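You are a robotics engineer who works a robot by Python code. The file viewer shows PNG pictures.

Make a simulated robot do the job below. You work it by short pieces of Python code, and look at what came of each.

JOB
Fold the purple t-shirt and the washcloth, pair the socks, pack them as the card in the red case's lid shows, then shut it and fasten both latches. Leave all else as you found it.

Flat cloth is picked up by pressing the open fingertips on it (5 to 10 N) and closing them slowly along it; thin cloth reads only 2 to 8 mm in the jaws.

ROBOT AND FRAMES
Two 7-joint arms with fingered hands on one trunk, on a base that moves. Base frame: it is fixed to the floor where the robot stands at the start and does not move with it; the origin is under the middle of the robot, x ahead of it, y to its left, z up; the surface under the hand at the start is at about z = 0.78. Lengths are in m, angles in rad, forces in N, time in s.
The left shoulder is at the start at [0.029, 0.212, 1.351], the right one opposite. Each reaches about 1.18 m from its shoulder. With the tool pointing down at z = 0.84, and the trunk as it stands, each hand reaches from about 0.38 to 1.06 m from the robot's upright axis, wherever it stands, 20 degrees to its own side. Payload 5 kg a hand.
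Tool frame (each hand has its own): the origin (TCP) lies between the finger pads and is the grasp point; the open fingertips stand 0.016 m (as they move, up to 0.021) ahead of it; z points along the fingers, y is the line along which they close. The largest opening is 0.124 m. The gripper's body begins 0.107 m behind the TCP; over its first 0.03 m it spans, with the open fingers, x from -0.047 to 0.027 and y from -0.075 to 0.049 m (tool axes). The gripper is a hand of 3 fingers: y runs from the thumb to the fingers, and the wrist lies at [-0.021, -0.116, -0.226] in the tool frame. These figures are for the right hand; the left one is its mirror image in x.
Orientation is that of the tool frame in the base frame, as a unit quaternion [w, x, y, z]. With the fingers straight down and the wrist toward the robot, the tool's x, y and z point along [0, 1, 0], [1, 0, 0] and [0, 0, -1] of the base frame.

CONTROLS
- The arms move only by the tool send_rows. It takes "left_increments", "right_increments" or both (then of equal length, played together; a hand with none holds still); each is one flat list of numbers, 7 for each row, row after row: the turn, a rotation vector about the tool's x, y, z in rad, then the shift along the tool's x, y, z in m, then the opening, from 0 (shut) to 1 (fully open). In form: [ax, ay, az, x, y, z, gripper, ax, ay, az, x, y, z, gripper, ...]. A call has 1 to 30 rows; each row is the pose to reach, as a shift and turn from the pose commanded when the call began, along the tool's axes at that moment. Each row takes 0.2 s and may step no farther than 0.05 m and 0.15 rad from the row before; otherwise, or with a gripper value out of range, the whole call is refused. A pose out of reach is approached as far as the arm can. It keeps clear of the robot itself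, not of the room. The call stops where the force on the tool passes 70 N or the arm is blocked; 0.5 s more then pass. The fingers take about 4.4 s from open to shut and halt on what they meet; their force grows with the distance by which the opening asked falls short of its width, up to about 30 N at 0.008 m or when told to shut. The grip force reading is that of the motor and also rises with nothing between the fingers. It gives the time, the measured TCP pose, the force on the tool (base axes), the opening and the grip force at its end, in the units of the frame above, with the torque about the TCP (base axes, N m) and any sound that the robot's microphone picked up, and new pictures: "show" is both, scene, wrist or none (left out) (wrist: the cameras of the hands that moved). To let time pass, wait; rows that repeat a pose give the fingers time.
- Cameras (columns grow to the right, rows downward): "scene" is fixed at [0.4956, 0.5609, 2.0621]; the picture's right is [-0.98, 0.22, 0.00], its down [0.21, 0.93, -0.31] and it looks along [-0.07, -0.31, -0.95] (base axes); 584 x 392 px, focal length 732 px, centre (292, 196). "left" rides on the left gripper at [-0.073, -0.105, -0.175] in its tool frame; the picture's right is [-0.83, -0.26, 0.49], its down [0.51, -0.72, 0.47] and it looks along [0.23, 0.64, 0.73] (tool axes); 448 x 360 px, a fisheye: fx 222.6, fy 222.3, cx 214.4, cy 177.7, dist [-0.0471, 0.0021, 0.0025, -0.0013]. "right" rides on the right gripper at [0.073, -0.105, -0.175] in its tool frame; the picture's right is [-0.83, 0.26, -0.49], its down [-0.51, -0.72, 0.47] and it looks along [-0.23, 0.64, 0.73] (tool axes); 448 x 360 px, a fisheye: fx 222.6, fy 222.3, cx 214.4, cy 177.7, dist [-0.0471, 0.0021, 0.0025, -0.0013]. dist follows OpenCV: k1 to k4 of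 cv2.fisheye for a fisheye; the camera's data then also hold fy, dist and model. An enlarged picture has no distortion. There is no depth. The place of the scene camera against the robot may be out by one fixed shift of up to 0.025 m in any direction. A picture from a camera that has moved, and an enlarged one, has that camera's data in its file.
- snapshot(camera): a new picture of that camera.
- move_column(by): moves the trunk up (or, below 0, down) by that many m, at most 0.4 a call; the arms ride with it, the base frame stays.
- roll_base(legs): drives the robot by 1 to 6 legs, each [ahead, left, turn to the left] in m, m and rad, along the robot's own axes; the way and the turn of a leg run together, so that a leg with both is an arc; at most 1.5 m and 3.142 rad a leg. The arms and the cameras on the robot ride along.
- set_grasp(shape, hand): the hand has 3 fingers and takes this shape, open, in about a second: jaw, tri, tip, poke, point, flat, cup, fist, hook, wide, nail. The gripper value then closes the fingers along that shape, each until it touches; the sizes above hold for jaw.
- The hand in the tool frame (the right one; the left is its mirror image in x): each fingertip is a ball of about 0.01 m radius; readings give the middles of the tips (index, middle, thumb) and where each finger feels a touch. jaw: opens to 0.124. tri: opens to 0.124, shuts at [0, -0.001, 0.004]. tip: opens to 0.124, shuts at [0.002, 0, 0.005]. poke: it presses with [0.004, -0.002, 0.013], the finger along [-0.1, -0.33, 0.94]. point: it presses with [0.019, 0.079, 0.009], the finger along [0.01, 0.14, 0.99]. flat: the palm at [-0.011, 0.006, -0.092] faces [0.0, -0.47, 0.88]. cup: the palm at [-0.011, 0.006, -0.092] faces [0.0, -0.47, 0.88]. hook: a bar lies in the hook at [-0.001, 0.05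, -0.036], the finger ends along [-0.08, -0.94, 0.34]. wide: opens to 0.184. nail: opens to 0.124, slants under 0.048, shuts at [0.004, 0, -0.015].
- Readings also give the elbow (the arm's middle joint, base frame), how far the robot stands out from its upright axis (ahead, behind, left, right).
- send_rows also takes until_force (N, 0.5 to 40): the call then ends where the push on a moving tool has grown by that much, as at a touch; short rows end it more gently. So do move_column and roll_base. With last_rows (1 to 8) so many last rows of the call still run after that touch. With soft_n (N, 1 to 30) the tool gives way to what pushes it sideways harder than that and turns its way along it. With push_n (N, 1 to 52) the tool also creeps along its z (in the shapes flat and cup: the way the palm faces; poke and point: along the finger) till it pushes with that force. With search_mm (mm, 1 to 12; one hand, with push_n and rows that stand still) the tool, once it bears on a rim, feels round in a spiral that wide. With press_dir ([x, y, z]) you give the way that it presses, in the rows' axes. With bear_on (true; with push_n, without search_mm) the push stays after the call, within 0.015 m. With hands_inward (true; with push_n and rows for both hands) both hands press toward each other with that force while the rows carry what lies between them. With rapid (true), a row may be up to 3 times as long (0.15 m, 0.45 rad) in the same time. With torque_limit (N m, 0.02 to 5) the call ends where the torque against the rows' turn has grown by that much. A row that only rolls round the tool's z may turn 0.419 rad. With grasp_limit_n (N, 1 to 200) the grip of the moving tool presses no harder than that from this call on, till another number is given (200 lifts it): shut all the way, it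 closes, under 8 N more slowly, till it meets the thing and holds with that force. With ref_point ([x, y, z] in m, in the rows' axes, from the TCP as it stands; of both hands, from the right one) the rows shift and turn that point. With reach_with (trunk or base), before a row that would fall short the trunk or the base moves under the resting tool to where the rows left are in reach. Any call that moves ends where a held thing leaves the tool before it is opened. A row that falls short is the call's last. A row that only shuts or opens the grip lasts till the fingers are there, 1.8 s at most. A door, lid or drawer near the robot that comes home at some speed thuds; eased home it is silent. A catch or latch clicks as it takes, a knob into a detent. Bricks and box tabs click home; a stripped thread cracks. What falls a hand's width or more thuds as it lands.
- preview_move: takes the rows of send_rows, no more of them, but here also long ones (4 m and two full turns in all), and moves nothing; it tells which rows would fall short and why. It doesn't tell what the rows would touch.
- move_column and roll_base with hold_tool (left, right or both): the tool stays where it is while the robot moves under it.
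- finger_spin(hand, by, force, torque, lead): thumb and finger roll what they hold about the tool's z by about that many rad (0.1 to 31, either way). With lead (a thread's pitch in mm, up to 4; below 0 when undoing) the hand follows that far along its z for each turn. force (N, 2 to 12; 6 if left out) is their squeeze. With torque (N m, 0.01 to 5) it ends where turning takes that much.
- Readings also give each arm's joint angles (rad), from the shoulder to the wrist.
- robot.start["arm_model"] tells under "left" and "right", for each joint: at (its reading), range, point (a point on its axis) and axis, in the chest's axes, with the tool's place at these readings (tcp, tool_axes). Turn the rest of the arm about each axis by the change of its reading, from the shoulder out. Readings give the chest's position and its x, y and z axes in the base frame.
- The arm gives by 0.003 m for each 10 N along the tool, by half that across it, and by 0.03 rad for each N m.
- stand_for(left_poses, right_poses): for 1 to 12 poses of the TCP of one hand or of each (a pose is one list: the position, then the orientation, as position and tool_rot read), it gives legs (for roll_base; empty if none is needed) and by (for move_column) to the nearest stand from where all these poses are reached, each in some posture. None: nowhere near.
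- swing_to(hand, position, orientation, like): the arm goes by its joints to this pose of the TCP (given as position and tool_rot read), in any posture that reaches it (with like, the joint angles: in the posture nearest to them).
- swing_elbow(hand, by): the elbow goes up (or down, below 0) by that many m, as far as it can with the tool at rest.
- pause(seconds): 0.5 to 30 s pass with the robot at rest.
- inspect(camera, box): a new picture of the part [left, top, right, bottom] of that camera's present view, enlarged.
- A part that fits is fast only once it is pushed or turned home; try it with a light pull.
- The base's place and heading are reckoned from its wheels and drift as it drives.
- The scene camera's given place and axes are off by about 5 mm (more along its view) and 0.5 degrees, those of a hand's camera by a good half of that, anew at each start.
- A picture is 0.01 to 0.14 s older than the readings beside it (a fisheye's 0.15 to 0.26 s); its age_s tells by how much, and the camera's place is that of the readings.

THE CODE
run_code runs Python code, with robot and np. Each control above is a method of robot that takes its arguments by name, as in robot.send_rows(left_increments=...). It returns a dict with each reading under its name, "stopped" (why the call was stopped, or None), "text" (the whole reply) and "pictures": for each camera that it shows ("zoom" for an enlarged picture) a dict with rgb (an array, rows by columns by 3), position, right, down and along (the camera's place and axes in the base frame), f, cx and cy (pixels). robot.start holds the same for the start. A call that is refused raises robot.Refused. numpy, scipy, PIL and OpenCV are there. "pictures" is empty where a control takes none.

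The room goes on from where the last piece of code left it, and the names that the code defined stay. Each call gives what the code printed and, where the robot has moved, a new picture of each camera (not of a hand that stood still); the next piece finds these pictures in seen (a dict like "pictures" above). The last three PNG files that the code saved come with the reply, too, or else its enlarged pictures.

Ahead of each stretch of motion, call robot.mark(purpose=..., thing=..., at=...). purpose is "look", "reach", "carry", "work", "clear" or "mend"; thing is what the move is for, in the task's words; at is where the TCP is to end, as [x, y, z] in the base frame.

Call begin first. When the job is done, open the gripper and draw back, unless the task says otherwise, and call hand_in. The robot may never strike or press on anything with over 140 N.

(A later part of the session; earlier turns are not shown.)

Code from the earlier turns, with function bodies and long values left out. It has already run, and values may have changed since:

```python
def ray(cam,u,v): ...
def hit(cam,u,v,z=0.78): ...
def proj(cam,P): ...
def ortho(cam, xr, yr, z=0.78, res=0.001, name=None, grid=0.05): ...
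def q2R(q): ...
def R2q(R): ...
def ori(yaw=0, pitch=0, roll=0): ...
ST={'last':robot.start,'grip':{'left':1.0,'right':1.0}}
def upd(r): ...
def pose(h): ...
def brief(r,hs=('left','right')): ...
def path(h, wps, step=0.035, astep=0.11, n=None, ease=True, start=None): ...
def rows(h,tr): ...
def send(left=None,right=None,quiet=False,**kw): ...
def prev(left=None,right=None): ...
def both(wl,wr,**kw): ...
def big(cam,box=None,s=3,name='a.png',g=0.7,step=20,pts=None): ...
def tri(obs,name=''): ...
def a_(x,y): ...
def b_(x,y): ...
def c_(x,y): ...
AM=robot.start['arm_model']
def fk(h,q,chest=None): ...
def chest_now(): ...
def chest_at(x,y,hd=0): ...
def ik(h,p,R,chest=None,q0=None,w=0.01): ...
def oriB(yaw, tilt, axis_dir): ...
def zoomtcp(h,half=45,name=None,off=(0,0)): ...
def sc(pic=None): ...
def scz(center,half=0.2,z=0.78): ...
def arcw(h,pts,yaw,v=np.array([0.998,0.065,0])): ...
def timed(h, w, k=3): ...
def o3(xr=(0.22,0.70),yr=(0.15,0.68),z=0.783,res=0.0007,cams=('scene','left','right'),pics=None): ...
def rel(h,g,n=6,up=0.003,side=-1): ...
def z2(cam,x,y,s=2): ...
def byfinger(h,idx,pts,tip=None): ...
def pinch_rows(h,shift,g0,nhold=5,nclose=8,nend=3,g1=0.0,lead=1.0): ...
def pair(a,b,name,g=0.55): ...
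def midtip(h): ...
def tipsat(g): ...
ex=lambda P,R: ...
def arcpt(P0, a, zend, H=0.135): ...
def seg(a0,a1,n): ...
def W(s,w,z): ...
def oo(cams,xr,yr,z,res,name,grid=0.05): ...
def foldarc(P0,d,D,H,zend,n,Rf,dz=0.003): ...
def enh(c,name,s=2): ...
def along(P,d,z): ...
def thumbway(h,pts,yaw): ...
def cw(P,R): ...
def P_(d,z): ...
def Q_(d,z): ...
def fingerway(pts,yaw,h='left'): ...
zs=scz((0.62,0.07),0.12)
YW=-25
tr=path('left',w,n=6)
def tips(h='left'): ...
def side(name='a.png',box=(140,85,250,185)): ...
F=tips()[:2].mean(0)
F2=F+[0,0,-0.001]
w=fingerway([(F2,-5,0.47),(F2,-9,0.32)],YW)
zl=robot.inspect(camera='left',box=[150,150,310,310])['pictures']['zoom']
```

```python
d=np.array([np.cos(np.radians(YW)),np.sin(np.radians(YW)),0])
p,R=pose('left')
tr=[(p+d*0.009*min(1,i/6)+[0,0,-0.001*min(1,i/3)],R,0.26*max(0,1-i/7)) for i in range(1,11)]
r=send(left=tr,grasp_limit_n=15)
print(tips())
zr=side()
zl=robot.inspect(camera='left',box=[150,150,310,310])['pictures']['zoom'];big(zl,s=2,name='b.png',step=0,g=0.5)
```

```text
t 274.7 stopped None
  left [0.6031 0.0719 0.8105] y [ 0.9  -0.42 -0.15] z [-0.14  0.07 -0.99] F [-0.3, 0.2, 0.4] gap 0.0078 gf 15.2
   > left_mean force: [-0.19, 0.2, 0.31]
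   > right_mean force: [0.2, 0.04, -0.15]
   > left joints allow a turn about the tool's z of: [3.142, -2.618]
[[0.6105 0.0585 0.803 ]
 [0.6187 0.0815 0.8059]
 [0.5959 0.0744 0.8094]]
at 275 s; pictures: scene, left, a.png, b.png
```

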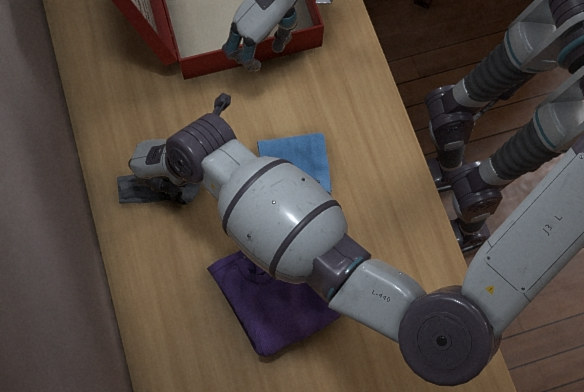

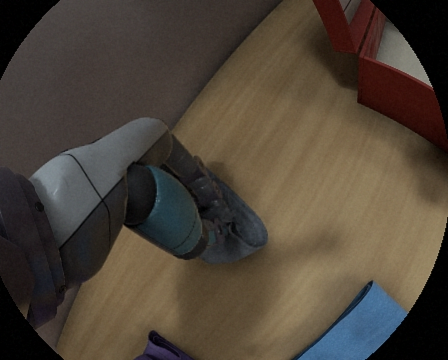

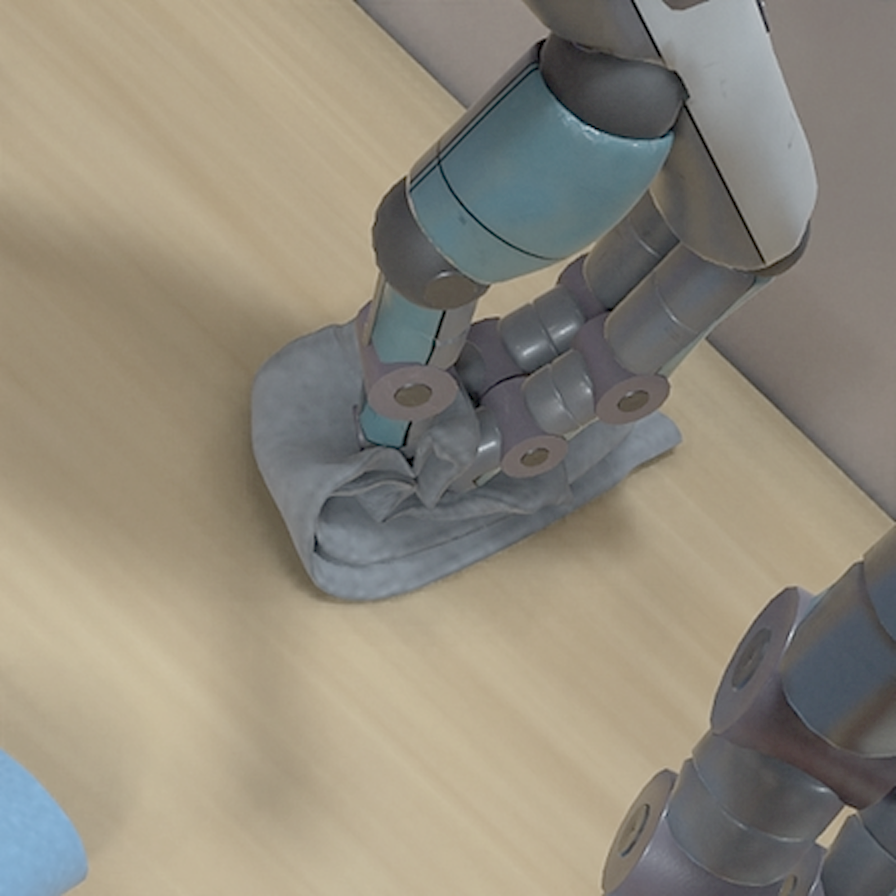

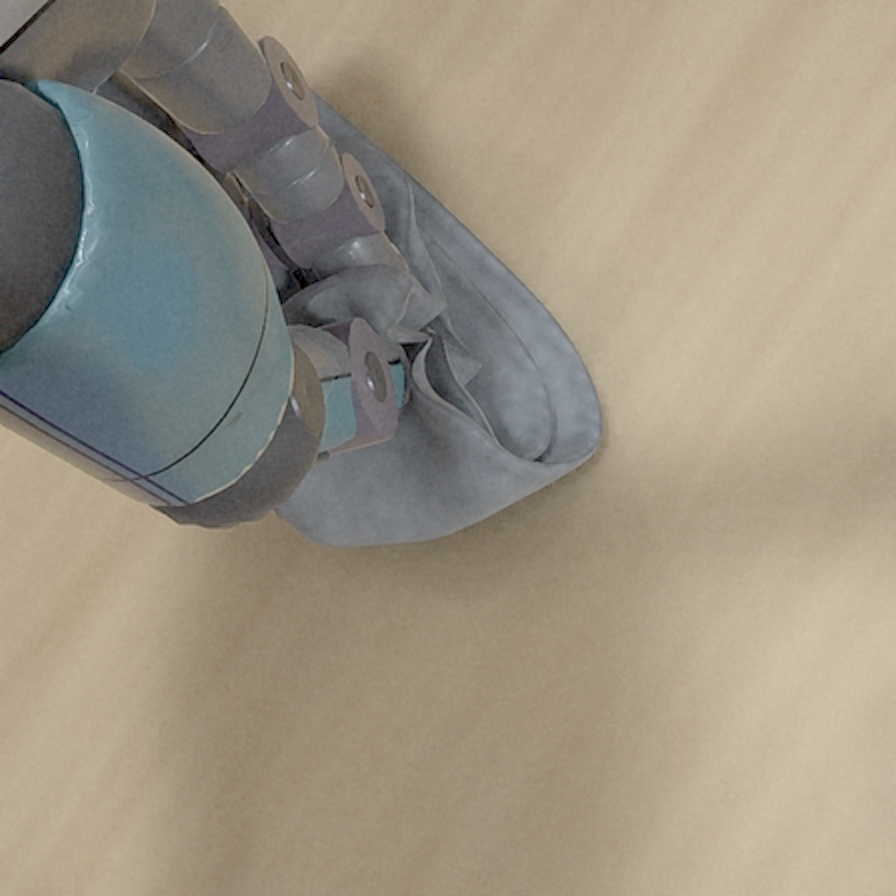

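```python
p,R=pose('left')
robot.mark(purpose='work',thing='socks',at=[0.595,0.075,0.858])
w=[(p+[0,0,0.02]-0.004*d,ori(YW,-14),0.0),(p+[0,0,0.047]-0.008*d,ori(-20,-24),0.0)]
r=send(left=timed('left',w,k=[3,4]))
print(tips())
zr=side()
zl=robot.inspect(camera='left',box=[150,150,310,310])['pictures']['zoom'];big(zl,s=2,name='b.png',step=0,g=0.5)
```

```text
t 276.6 stopped None
  left [0.5961 0.0744 0.857 ] y [ 0.86 -0.31 -0.41] z [-0.38  0.13 -0.91] F [-0.1, 0.2, -0.4] gap 0.0044 gf 15.0
   > left joints allow a turn about the tool's z of: [2.094, -2.618]
[[0.602  0.0626 0.8467]
 [0.6089 0.0856 0.8503]
 [0.5882 0.0771 0.8587]]
at 277 s; pictures: scene, left, a.png, b.png
```

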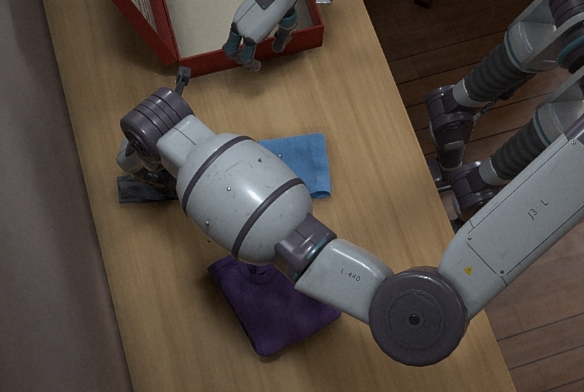

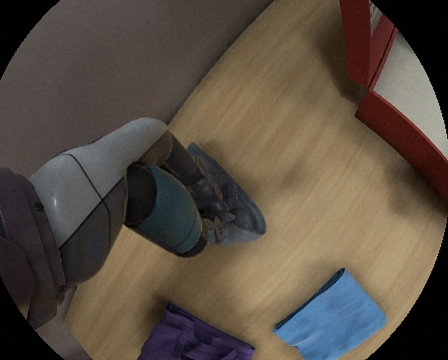

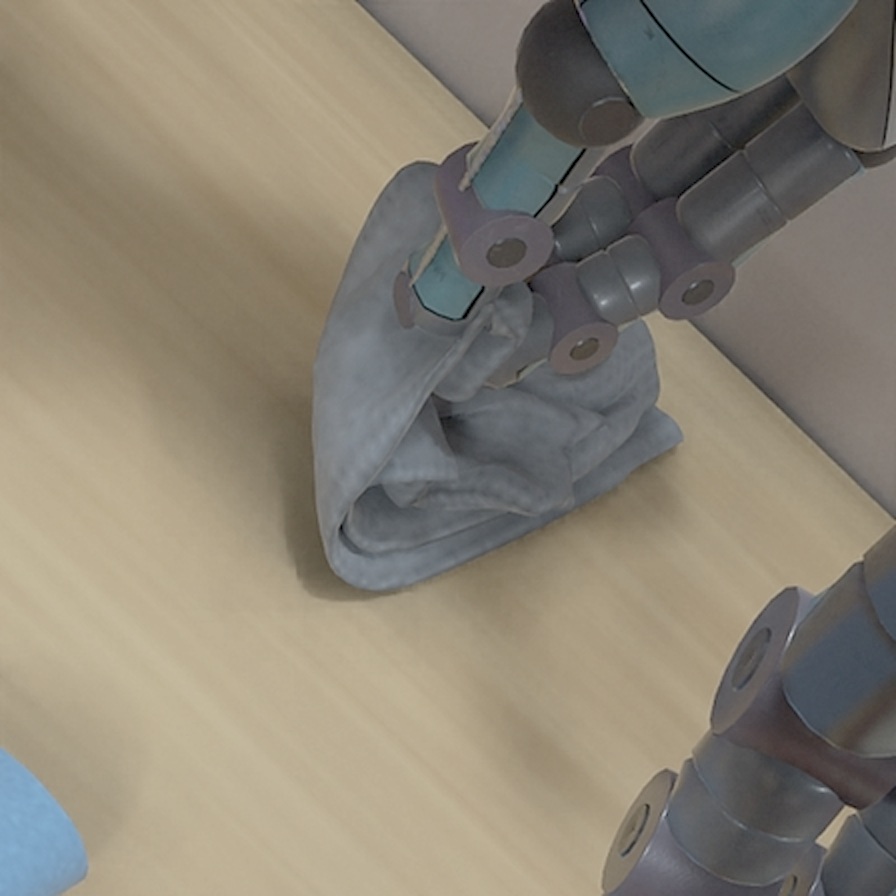

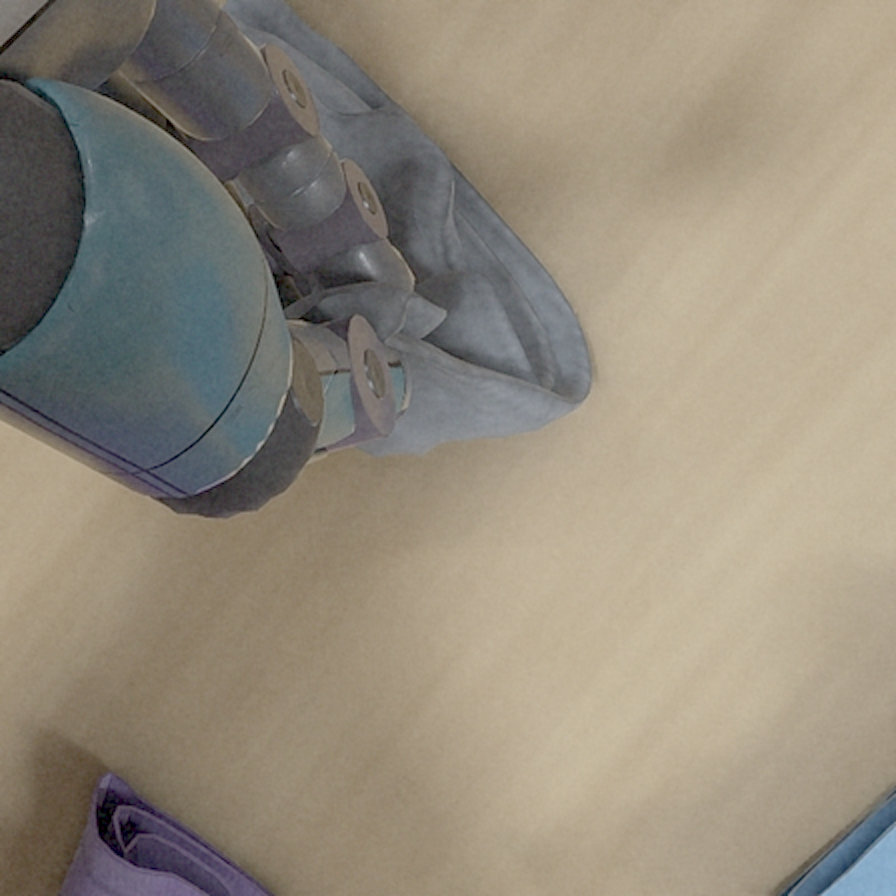

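```python
YW=-20
robot.mark(purpose='mend',thing='socks',at=[0.614,0.071,0.812])
w=thumbway('left',[((0.580,0.083,0.836),-12,0.0),((0.577,0.085,0.823),7,0.25),((0.577,0.085,0.815),5,0.49),((0.577,0.085,0.810),-2,0.49)],YW)
tr=timed('left',w,k=[3,6,5,3])
p=prev(left=tr)
r=send(left=tr)
print(tips())
zr=side()
zl=robot.inspect(camera='left',box=[150,150,310,310])['pictures']['zoom'];big(zl,s=2,name='b.png',step=0,g=0.5)
```

```text
every row is in reach
left fingertips at the last pose, as now bent (base frame): [[0.623, 0.059, 0.806], [0.63, 0.083, 0.809], [0.607, 0.075, 0.81]]
t 280.6 stopped None
  left [0.6152 0.0717 0.812 ] y [ 0.94 -0.34 -0.04] z [-0.04  0.01 -1.  ] F [0.1, 0.2, 0.2] gap 0.0588 gf 0.0
   > left joints allow a turn about the tool's z of: [3.316, -1.571]
[[0.6494 0.0494 0.8054]
 [0.6575 0.0732 0.8051]
 [0.5761 0.0858 0.8098]]
at 281 s; pictures: scene, left, a.png, b.png
```

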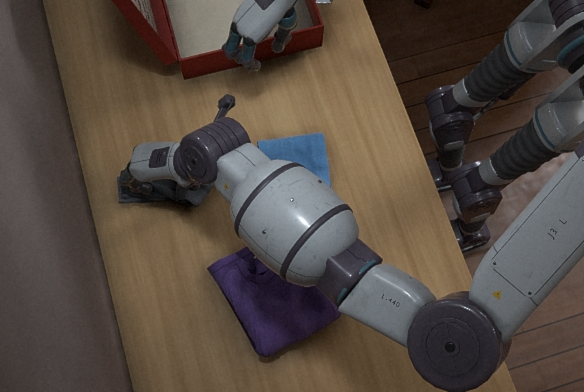

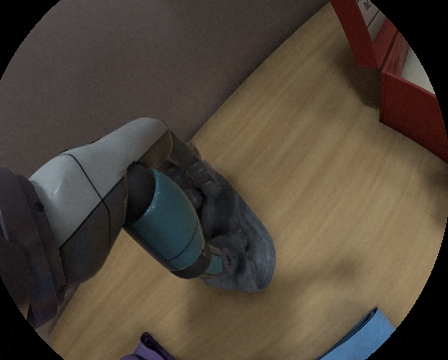

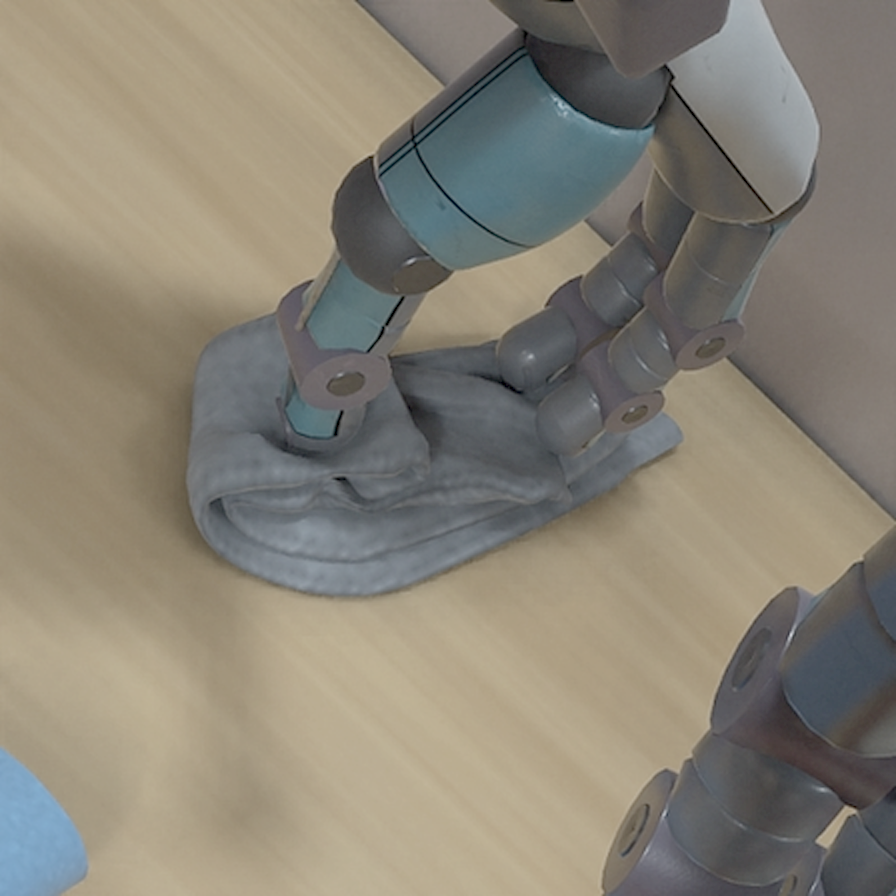

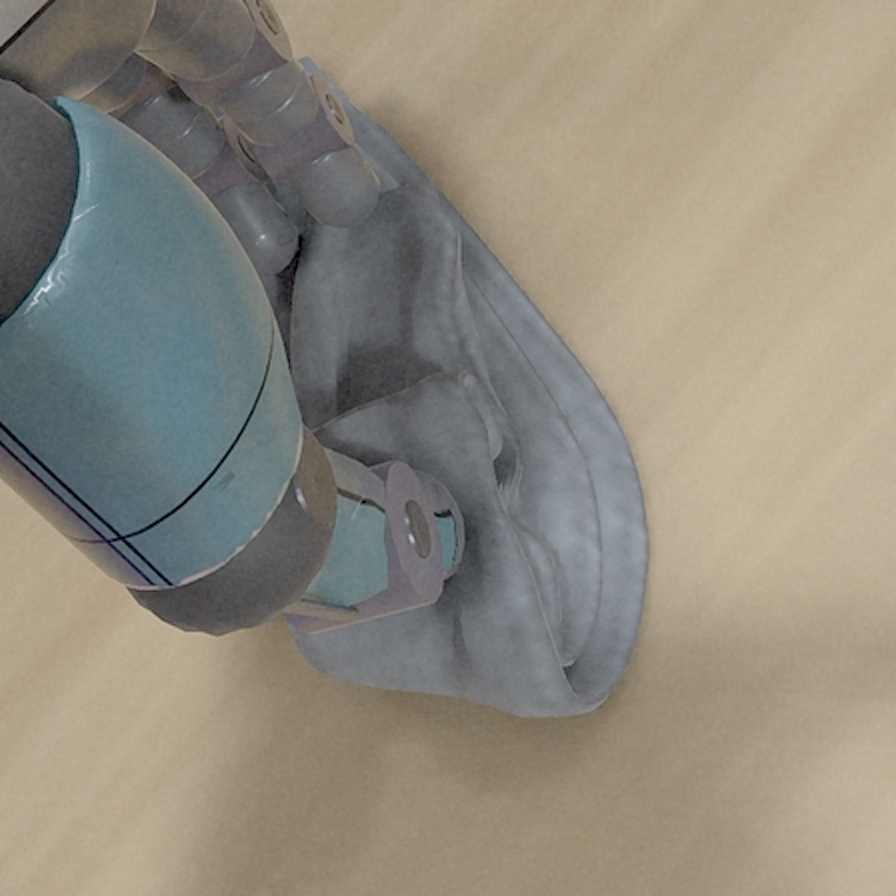

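```python
T=tips()[2]; print(T)
robot.mark(purpose='work',thing='socks',at=[0.598,0.076,0.811])
w=[thumbway('left',[(T,-4,0.44)],-23)[0],thumbway('left',[(T,-5.5,0.27)],-23)[0]]
r=send(left=timed('left',w,k=[2,6]))
print(tips())
zr=side()
zl=robot.inspect(camera='left',box=[150,150,310,310])['pictures']['zoom'];big(zl,s=2,name='b.png',step=0,g=0.5)
```

```text
[0.5761 0.0858 0.8098]
t 282.7 stopped None
  left [0.6012 0.0752 0.8106] y [ 0.92 -0.39 -0.1 ] z [-0.09  0.05 -0.99] F [0.3, 0.1, 0.1] gap 0.0363 gf 0.1
   > left joints allow a turn about the tool's z of: [3.316, -2.443]
[[0.6221 0.0566 0.8028]
 [0.6326 0.0781 0.803 ]
 [0.5751 0.0862 0.8084]]
at 283 s; pictures: scene, left, a.png, b.png
```

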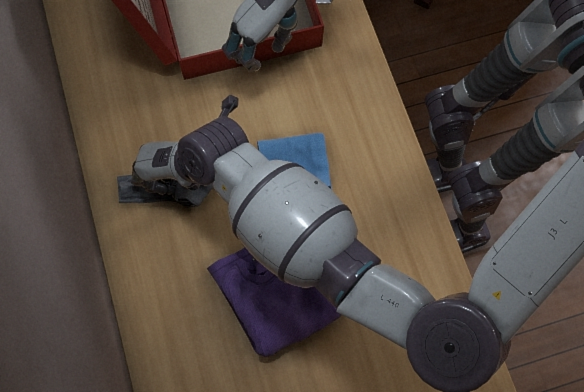

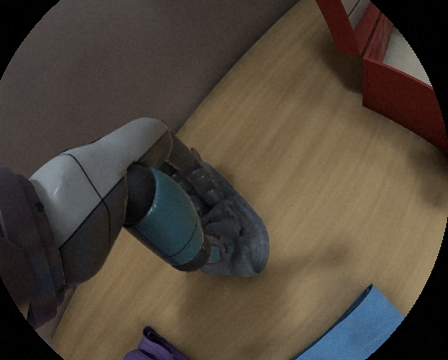

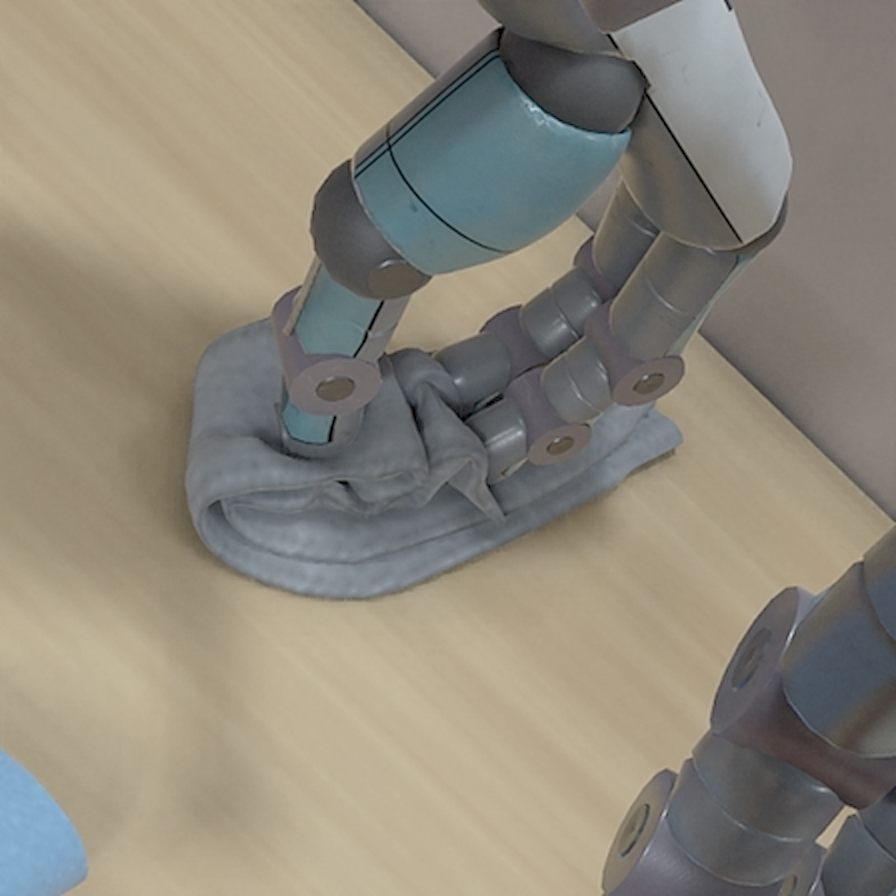

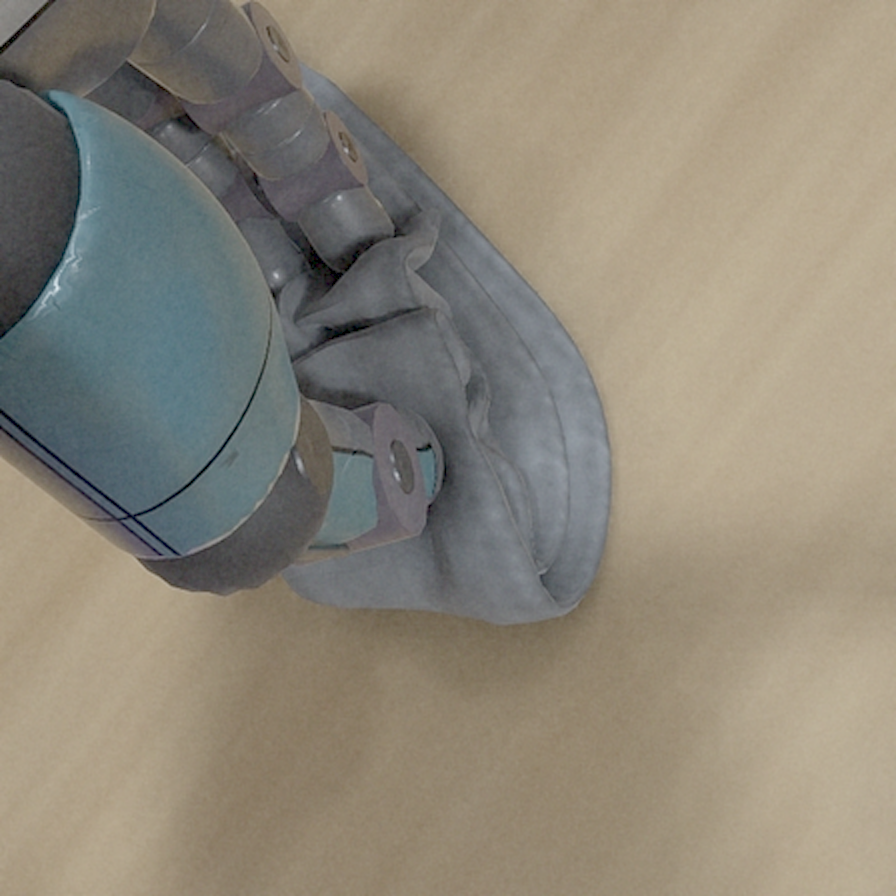

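```python
YW=-23; d=np.array([np.cos(np.radians(YW)),np.sin(np.radians(YW)),0])
p,R=pose('left')
tr=[(p-d*0.011*min(1,i/6)+[0,0,-0.001*min(1,i/3)],R,0.27*max(0,1-i/8)) for i in range(1,11)]
r=send(left=tr,grasp_limit_n=15)
print(tips())
zr=side()
zl=robot.inspect(camera='left',box=[150,150,310,310])['pictures']['zoom'];big(zl,s=2,name='b.png',step=0,g=0.5)
```

```text
t 286.4 stopped None
  left [0.5911 0.0797 0.8105] y [ 0.92 -0.39 -0.1 ] z [-0.09  0.04 -0.99] F [0.3, 0.0, 0.4] gap 0.0026 gf 14.7
   > left_mean force: [0.34, -0.02, 0.29]
   > right_mean force: [0.3, 0.18, -0.02]
   > left joints allow a turn about the tool's z of: [3.316, -2.443]
[[0.5983 0.0677 0.8049]
 [0.6037 0.0921 0.8051]
 [0.5785 0.0849 0.8079]]
at 286 s; pictures: scene, left, a.png, b.png
```

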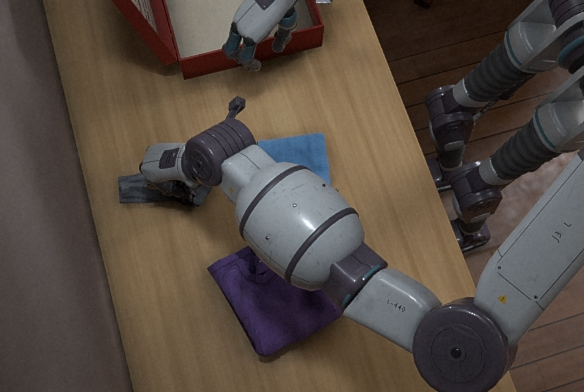

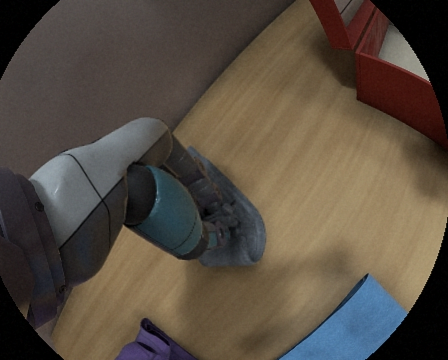

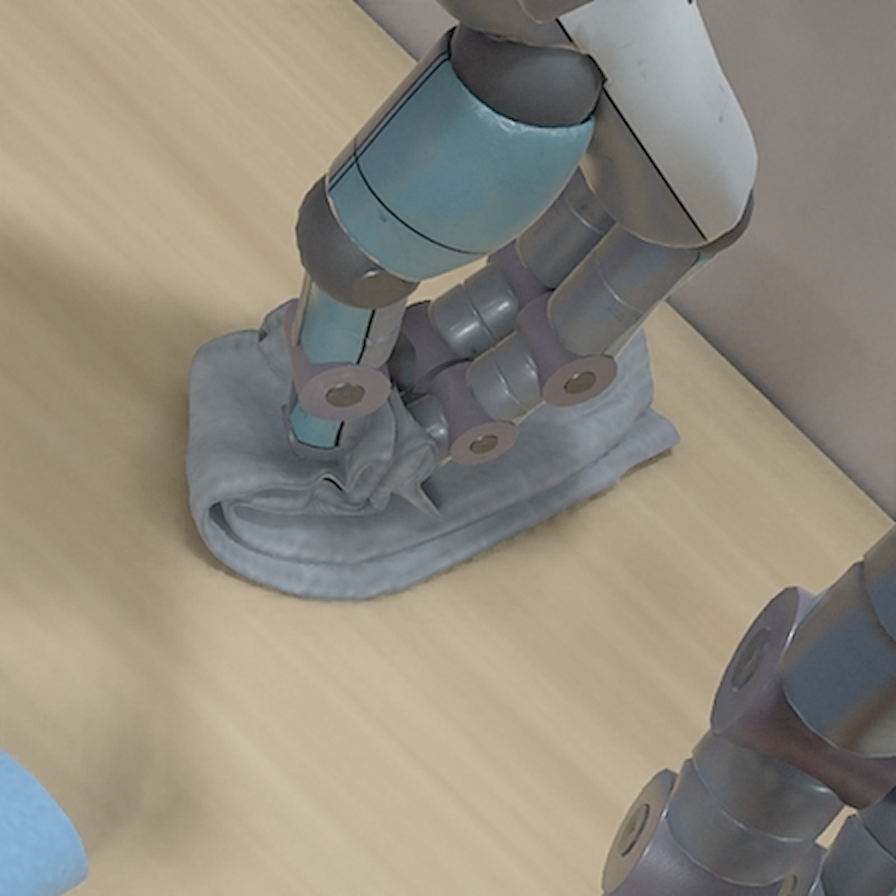

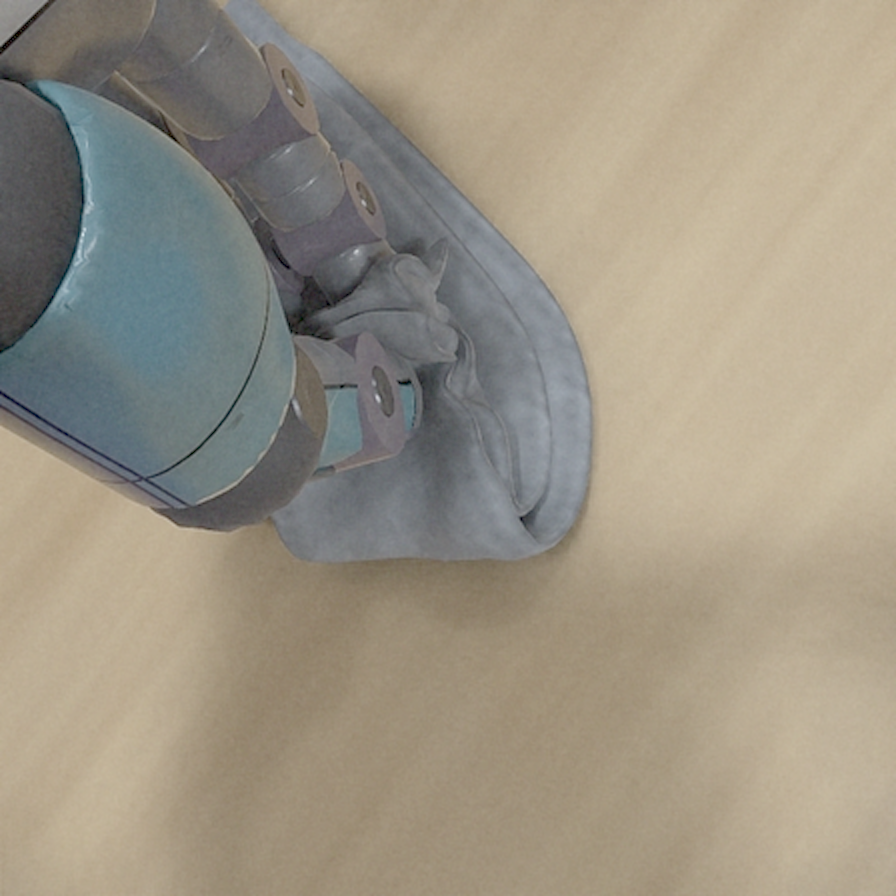

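```python
T=tips()[2]
robot.mark(purpose='work',thing='socks',at=[0.6,0.076,0.818])
w=thumbway('left',[(T-0.006*d+[0,0,0.024],-17,0.0),(T-0.003*d+[0,0,0.021],-26,0.0),(T+0.012*d+[0,0,0.014],-26,0.0)],YW)
r=send(left=timed('left',w,k=[4,2,3]))
print(tips())
zr=side()
zl=robot.inspect(camera='left',box=[150,150,310,310])['pictures']['zoom'];big(zl,s=2,name='b.png',step=0,g=0.5)
```

```text
t 288.8 stopped None
  left [0.6001 0.0758 0.82  ] y [ 0.83 -0.35 -0.44] z [-0.4   0.17 -0.9 ] F [0.3, 0.2, -0.4] gap 0.0019 gf 15.4
   > left joints allow a turn about the tool's z of: [1.92, -2.443]
[[0.6032 0.0647 0.8122]
 [0.609  0.089  0.8125]
 [0.5879 0.08   0.8235]]
at 289 s; pictures: scene, left, a.png, b.png
```

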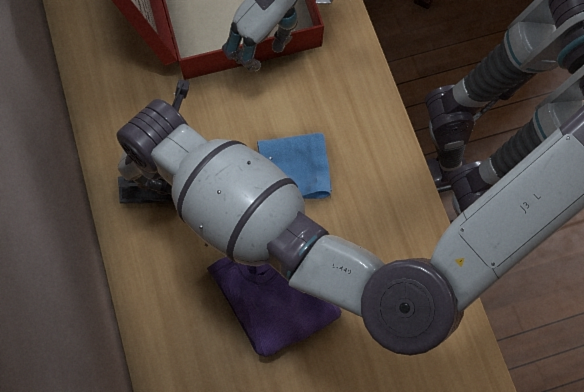

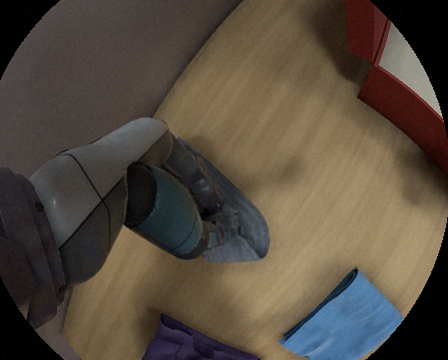

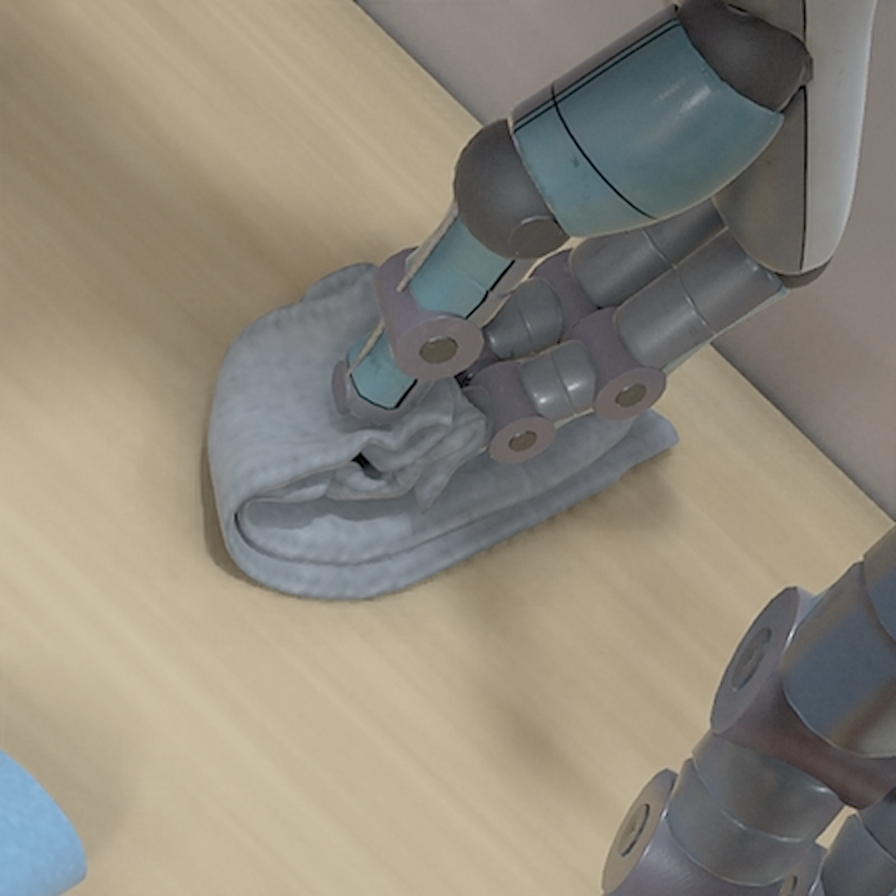

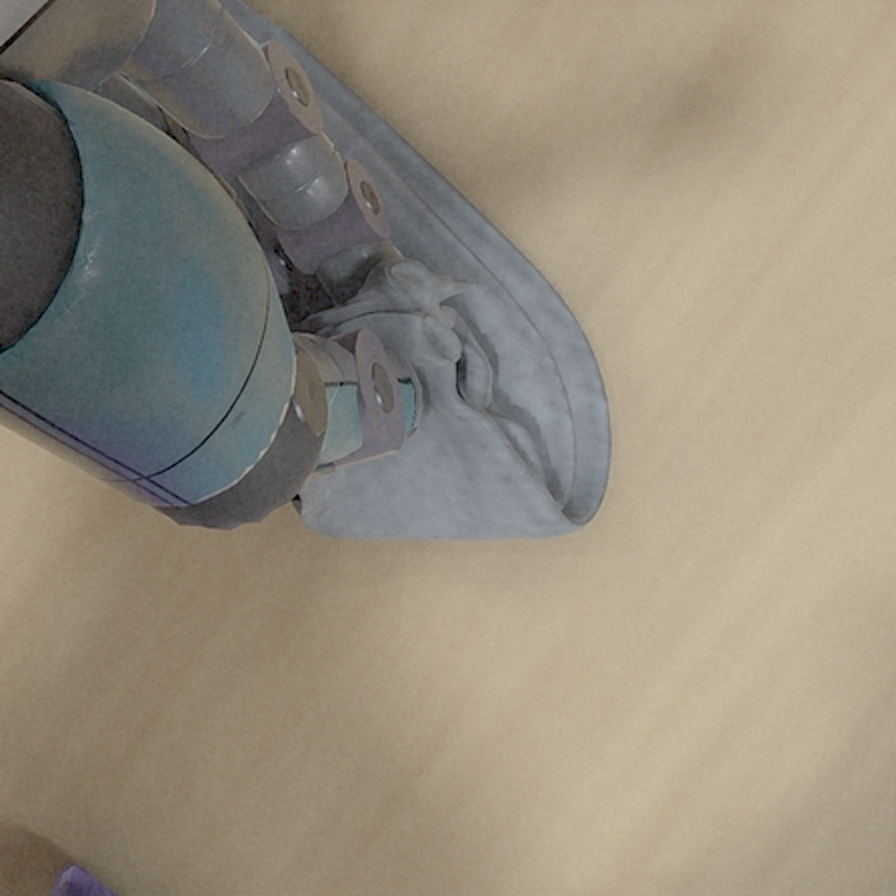

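```python
T=tips()[2]
robot.mark(purpose='work',thing='socks',at=[0.625,0.068,0.82])
w=thumbway('left',[(T+0.004*d+[0,0,-0.003],-14,0.10),(T+0.009*d+[0,0,-0.006],2,0.24),(T+0.013*d+[0,0,-0.009],10,0.38)],YW)
r=send(left=timed('left',w,k=[3,4,4]))
print(tips())
zr=side()
zl=robot.inspect(camera='left',box=[150,150,310,310])['pictures']['zoom'];big(zl,s=2,name='b.png',step=0,g=0.5)
```

```text
t 291.5 stopped None
  left [0.6292 0.0626 0.8241] y [ 0.91 -0.39  0.17] z [ 0.16 -0.07 -0.98] F [0.0, 0.2, 0.2] gap 0.0466 gf 0.1
   > left joints allow a turn about the tool's z of: [0.698, -1.92]
[[0.6566 0.0415 0.8249]
 [0.6662 0.0651 0.8258]
 [0.599  0.0754 0.8156]]
at 292 s; pictures: scene, left, a.png, b.png
```

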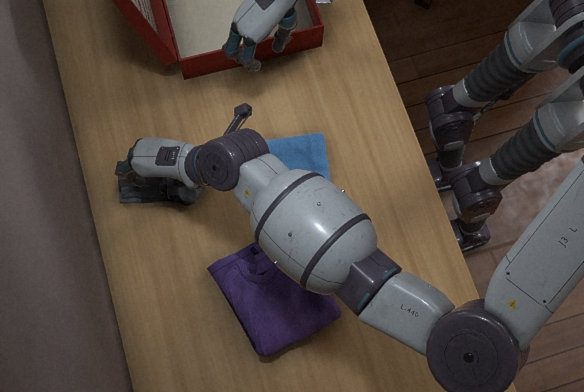

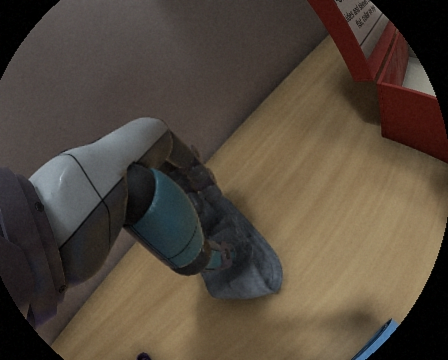

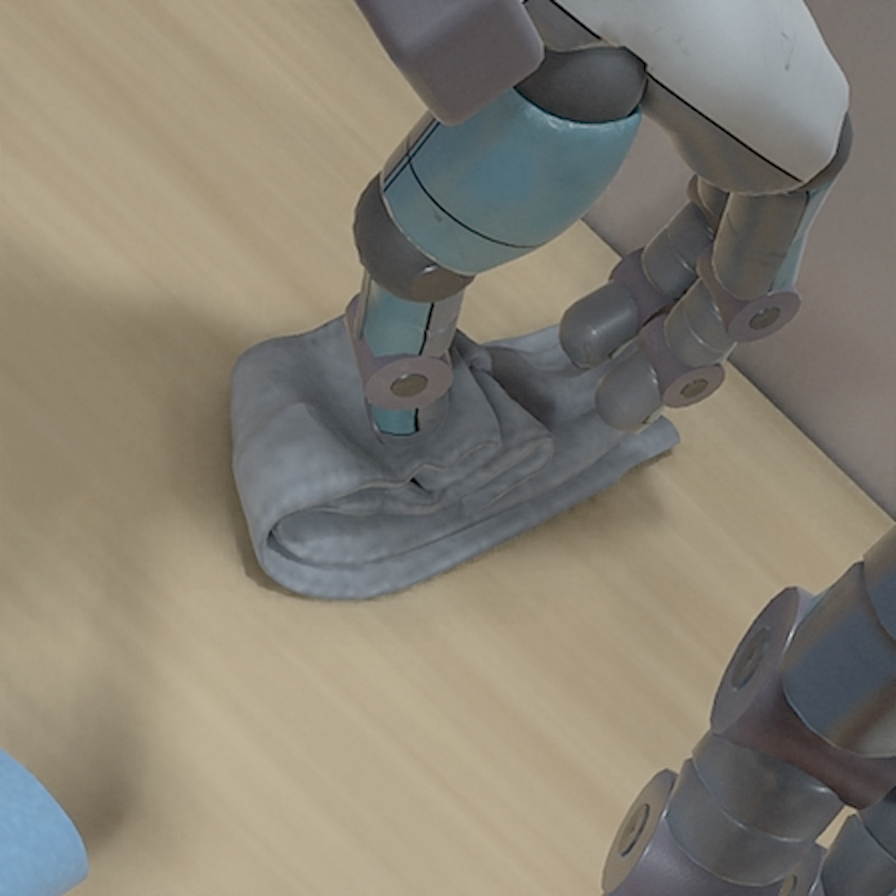

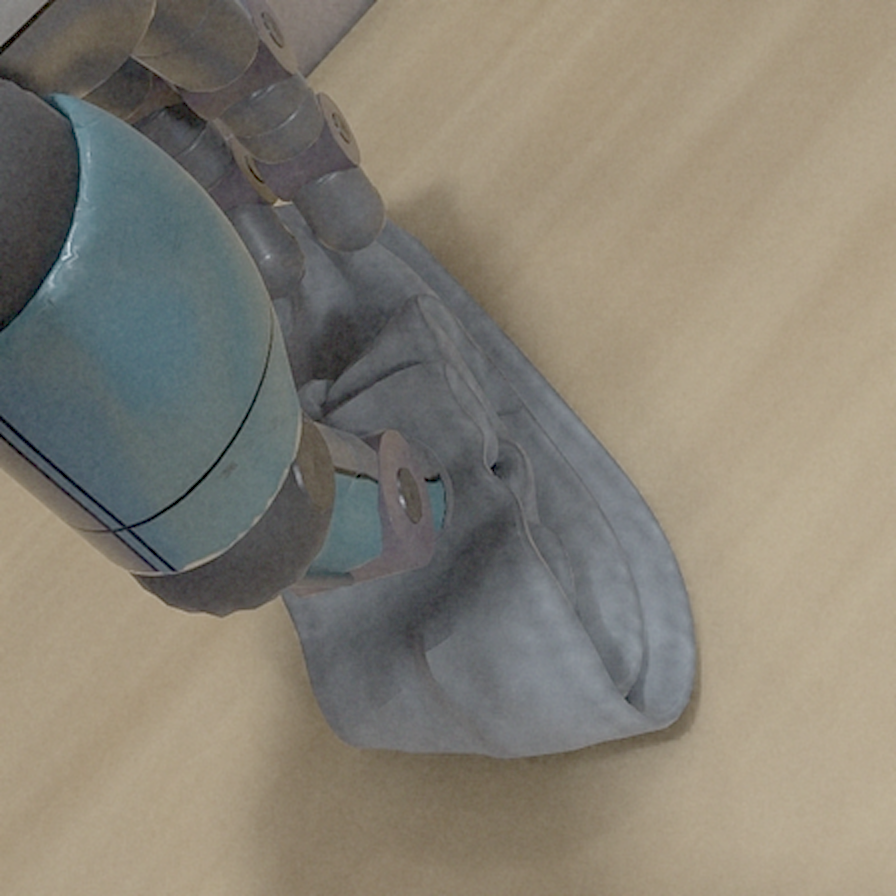

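```python
T=tips()[2]
robot.mark(purpose='reach',thing='sock cuffs',at=[0.70,0.061,0.80])
w=[thumbway('left',[(T+[0.004,0,0.022],8,0.36)],-20)[0],thumbway('left',[((0.655,0.063,0.838),2,0.32)],-6)[0],thumbway('left',[((0.671,0.062,0.822),-3,0.31)],-3)[0]]
tr=timed('left',w,k=[3,4,3])
p=prev(left=tr)
r=send(left=tr)
print(tips())
zr=side()
zl=robot.inspect(camera='left',box=[150,150,310,330])['pictures']['zoom']
zs=scz((0.62,0.07),0.12)
oo([zs,zl],(0.50,0.75),(-0.01,0.17),0.795,0.0004,'b.png',grid=0.02)
big(zl,s=2,name='c.png',step=0,g=0.5)
```

```text
every row is in reach
left fingertips at the last pose, as now bent (base frame): [[0.733, 0.049, 0.817], [0.734, 0.074, 0.818], [0.666, 0.062, 0.821]]
t 294.0 stopped None
  left [0.6982 0.059  0.8257] y [ 1.   -0.05 -0.03] z [-0.03  0.01 -1.  ] F [-11.0, -0.2, 4.6] gap 0.0381 gf 0.0
   > left_touch: [-, [0.0169, 0.07, -0.0398], -]
   > left joints allow a turn about the tool's z of: [2.094, -2.094]
[[0.7259 0.0488 0.8209]
 [0.7241 0.073  0.8199]
 [0.6675 0.0605 0.824 ]]
at 294 s; pictures: scene, left, a.png, b.png, c.png
```

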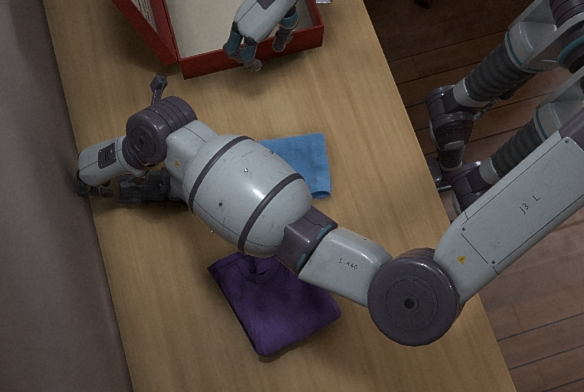

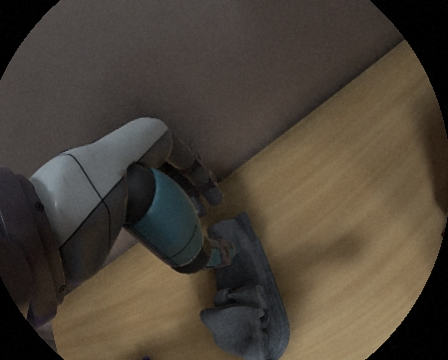

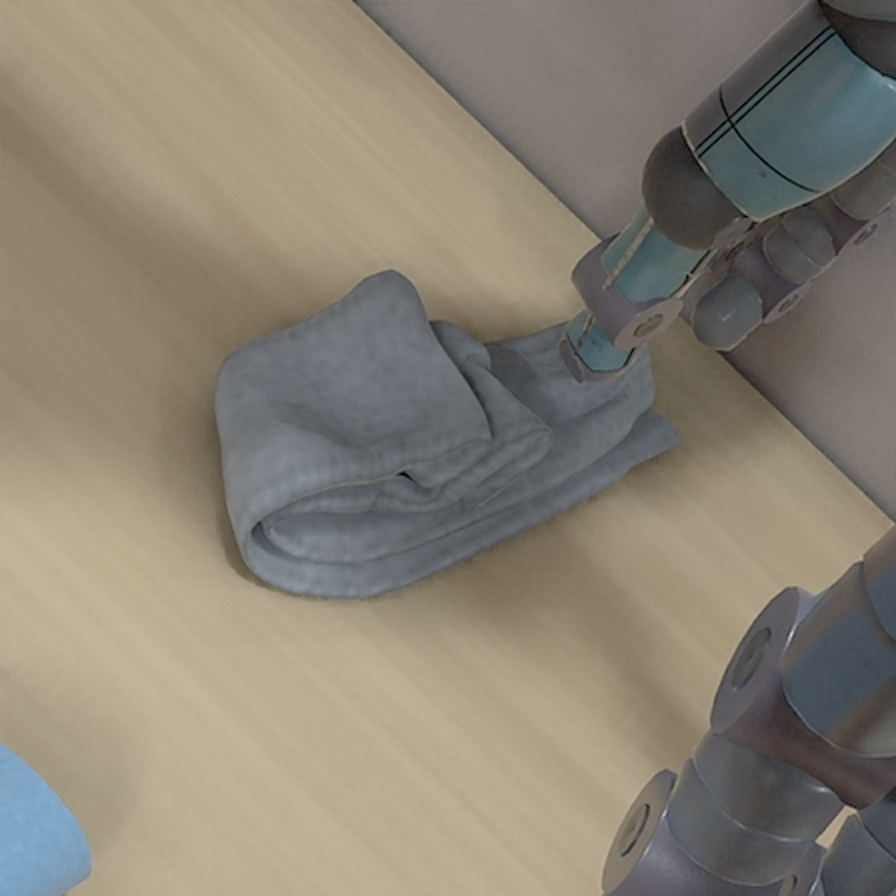

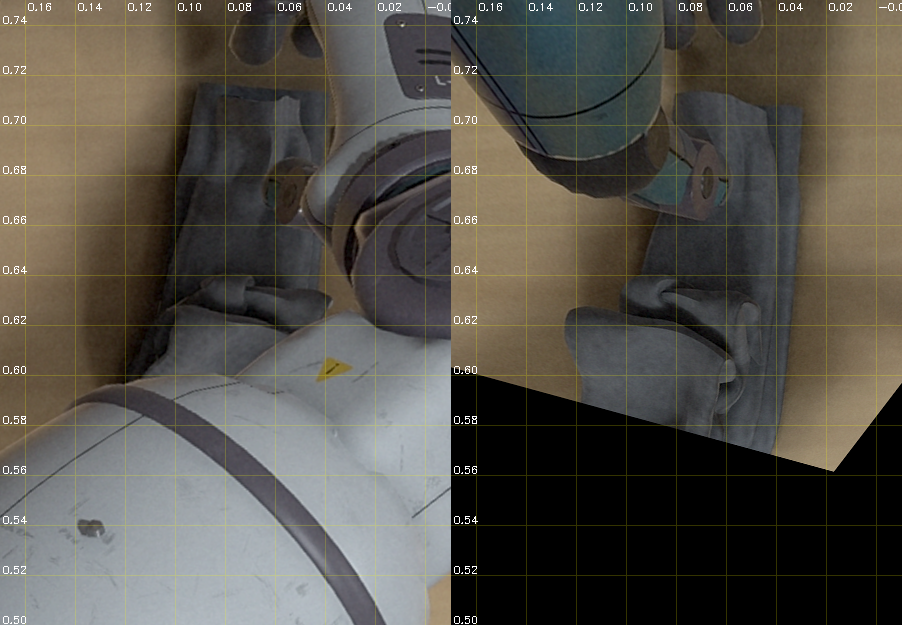

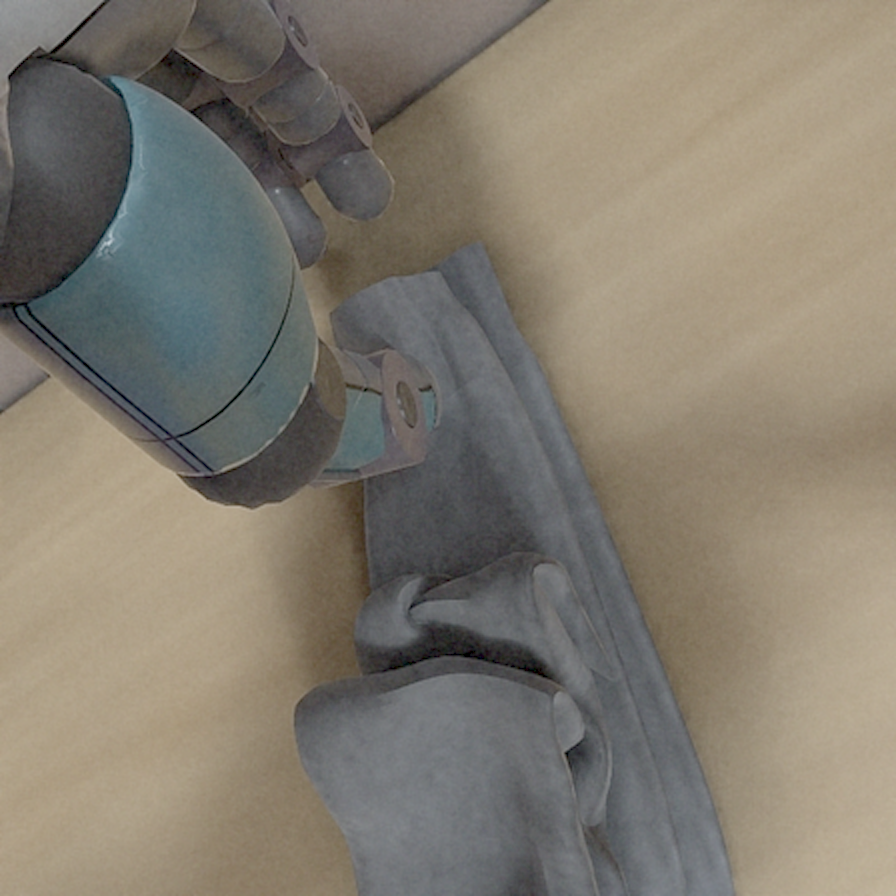

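```python
YW=-3; d=np.array([np.cos(np.radians(YW)),np.sin(np.radians(YW)),0])
robot.mark(purpose='reach',thing='sock cuffs',at=[0.684,0.063,0.803])
w=thumbway('left',[((0.660,0.063,0.820),0,0.24),((0.660,0.064,0.805),0,0.23)],YW)
r=send(left=timed('left',w,k=[3,4]))
print(tips())
zr=side()
zl=robot.inspect(camera='left',box=[150,150,310,310])['pictures']['zoom'];big(zl,s=2,name='b.png',step=0,g=0.5)
```

```text
t 295.8 stopped None
  left [0.6867 0.0634 0.807 ] y [ 1.   -0.06 -0.02] z [-0.02 -0.01 -1.  ] F [-0.2, 0.0, 0.1] gap 0.0281 gf 0.1
   > left joints allow a turn about the tool's z of: [2.269, -2.443]
[[0.7115 0.0535 0.8014]
 [0.7122 0.0767 0.801 ]
 [0.6616 0.0646 0.8034]]
at 296 s; pictures: scene, left, a.png, b.png
```

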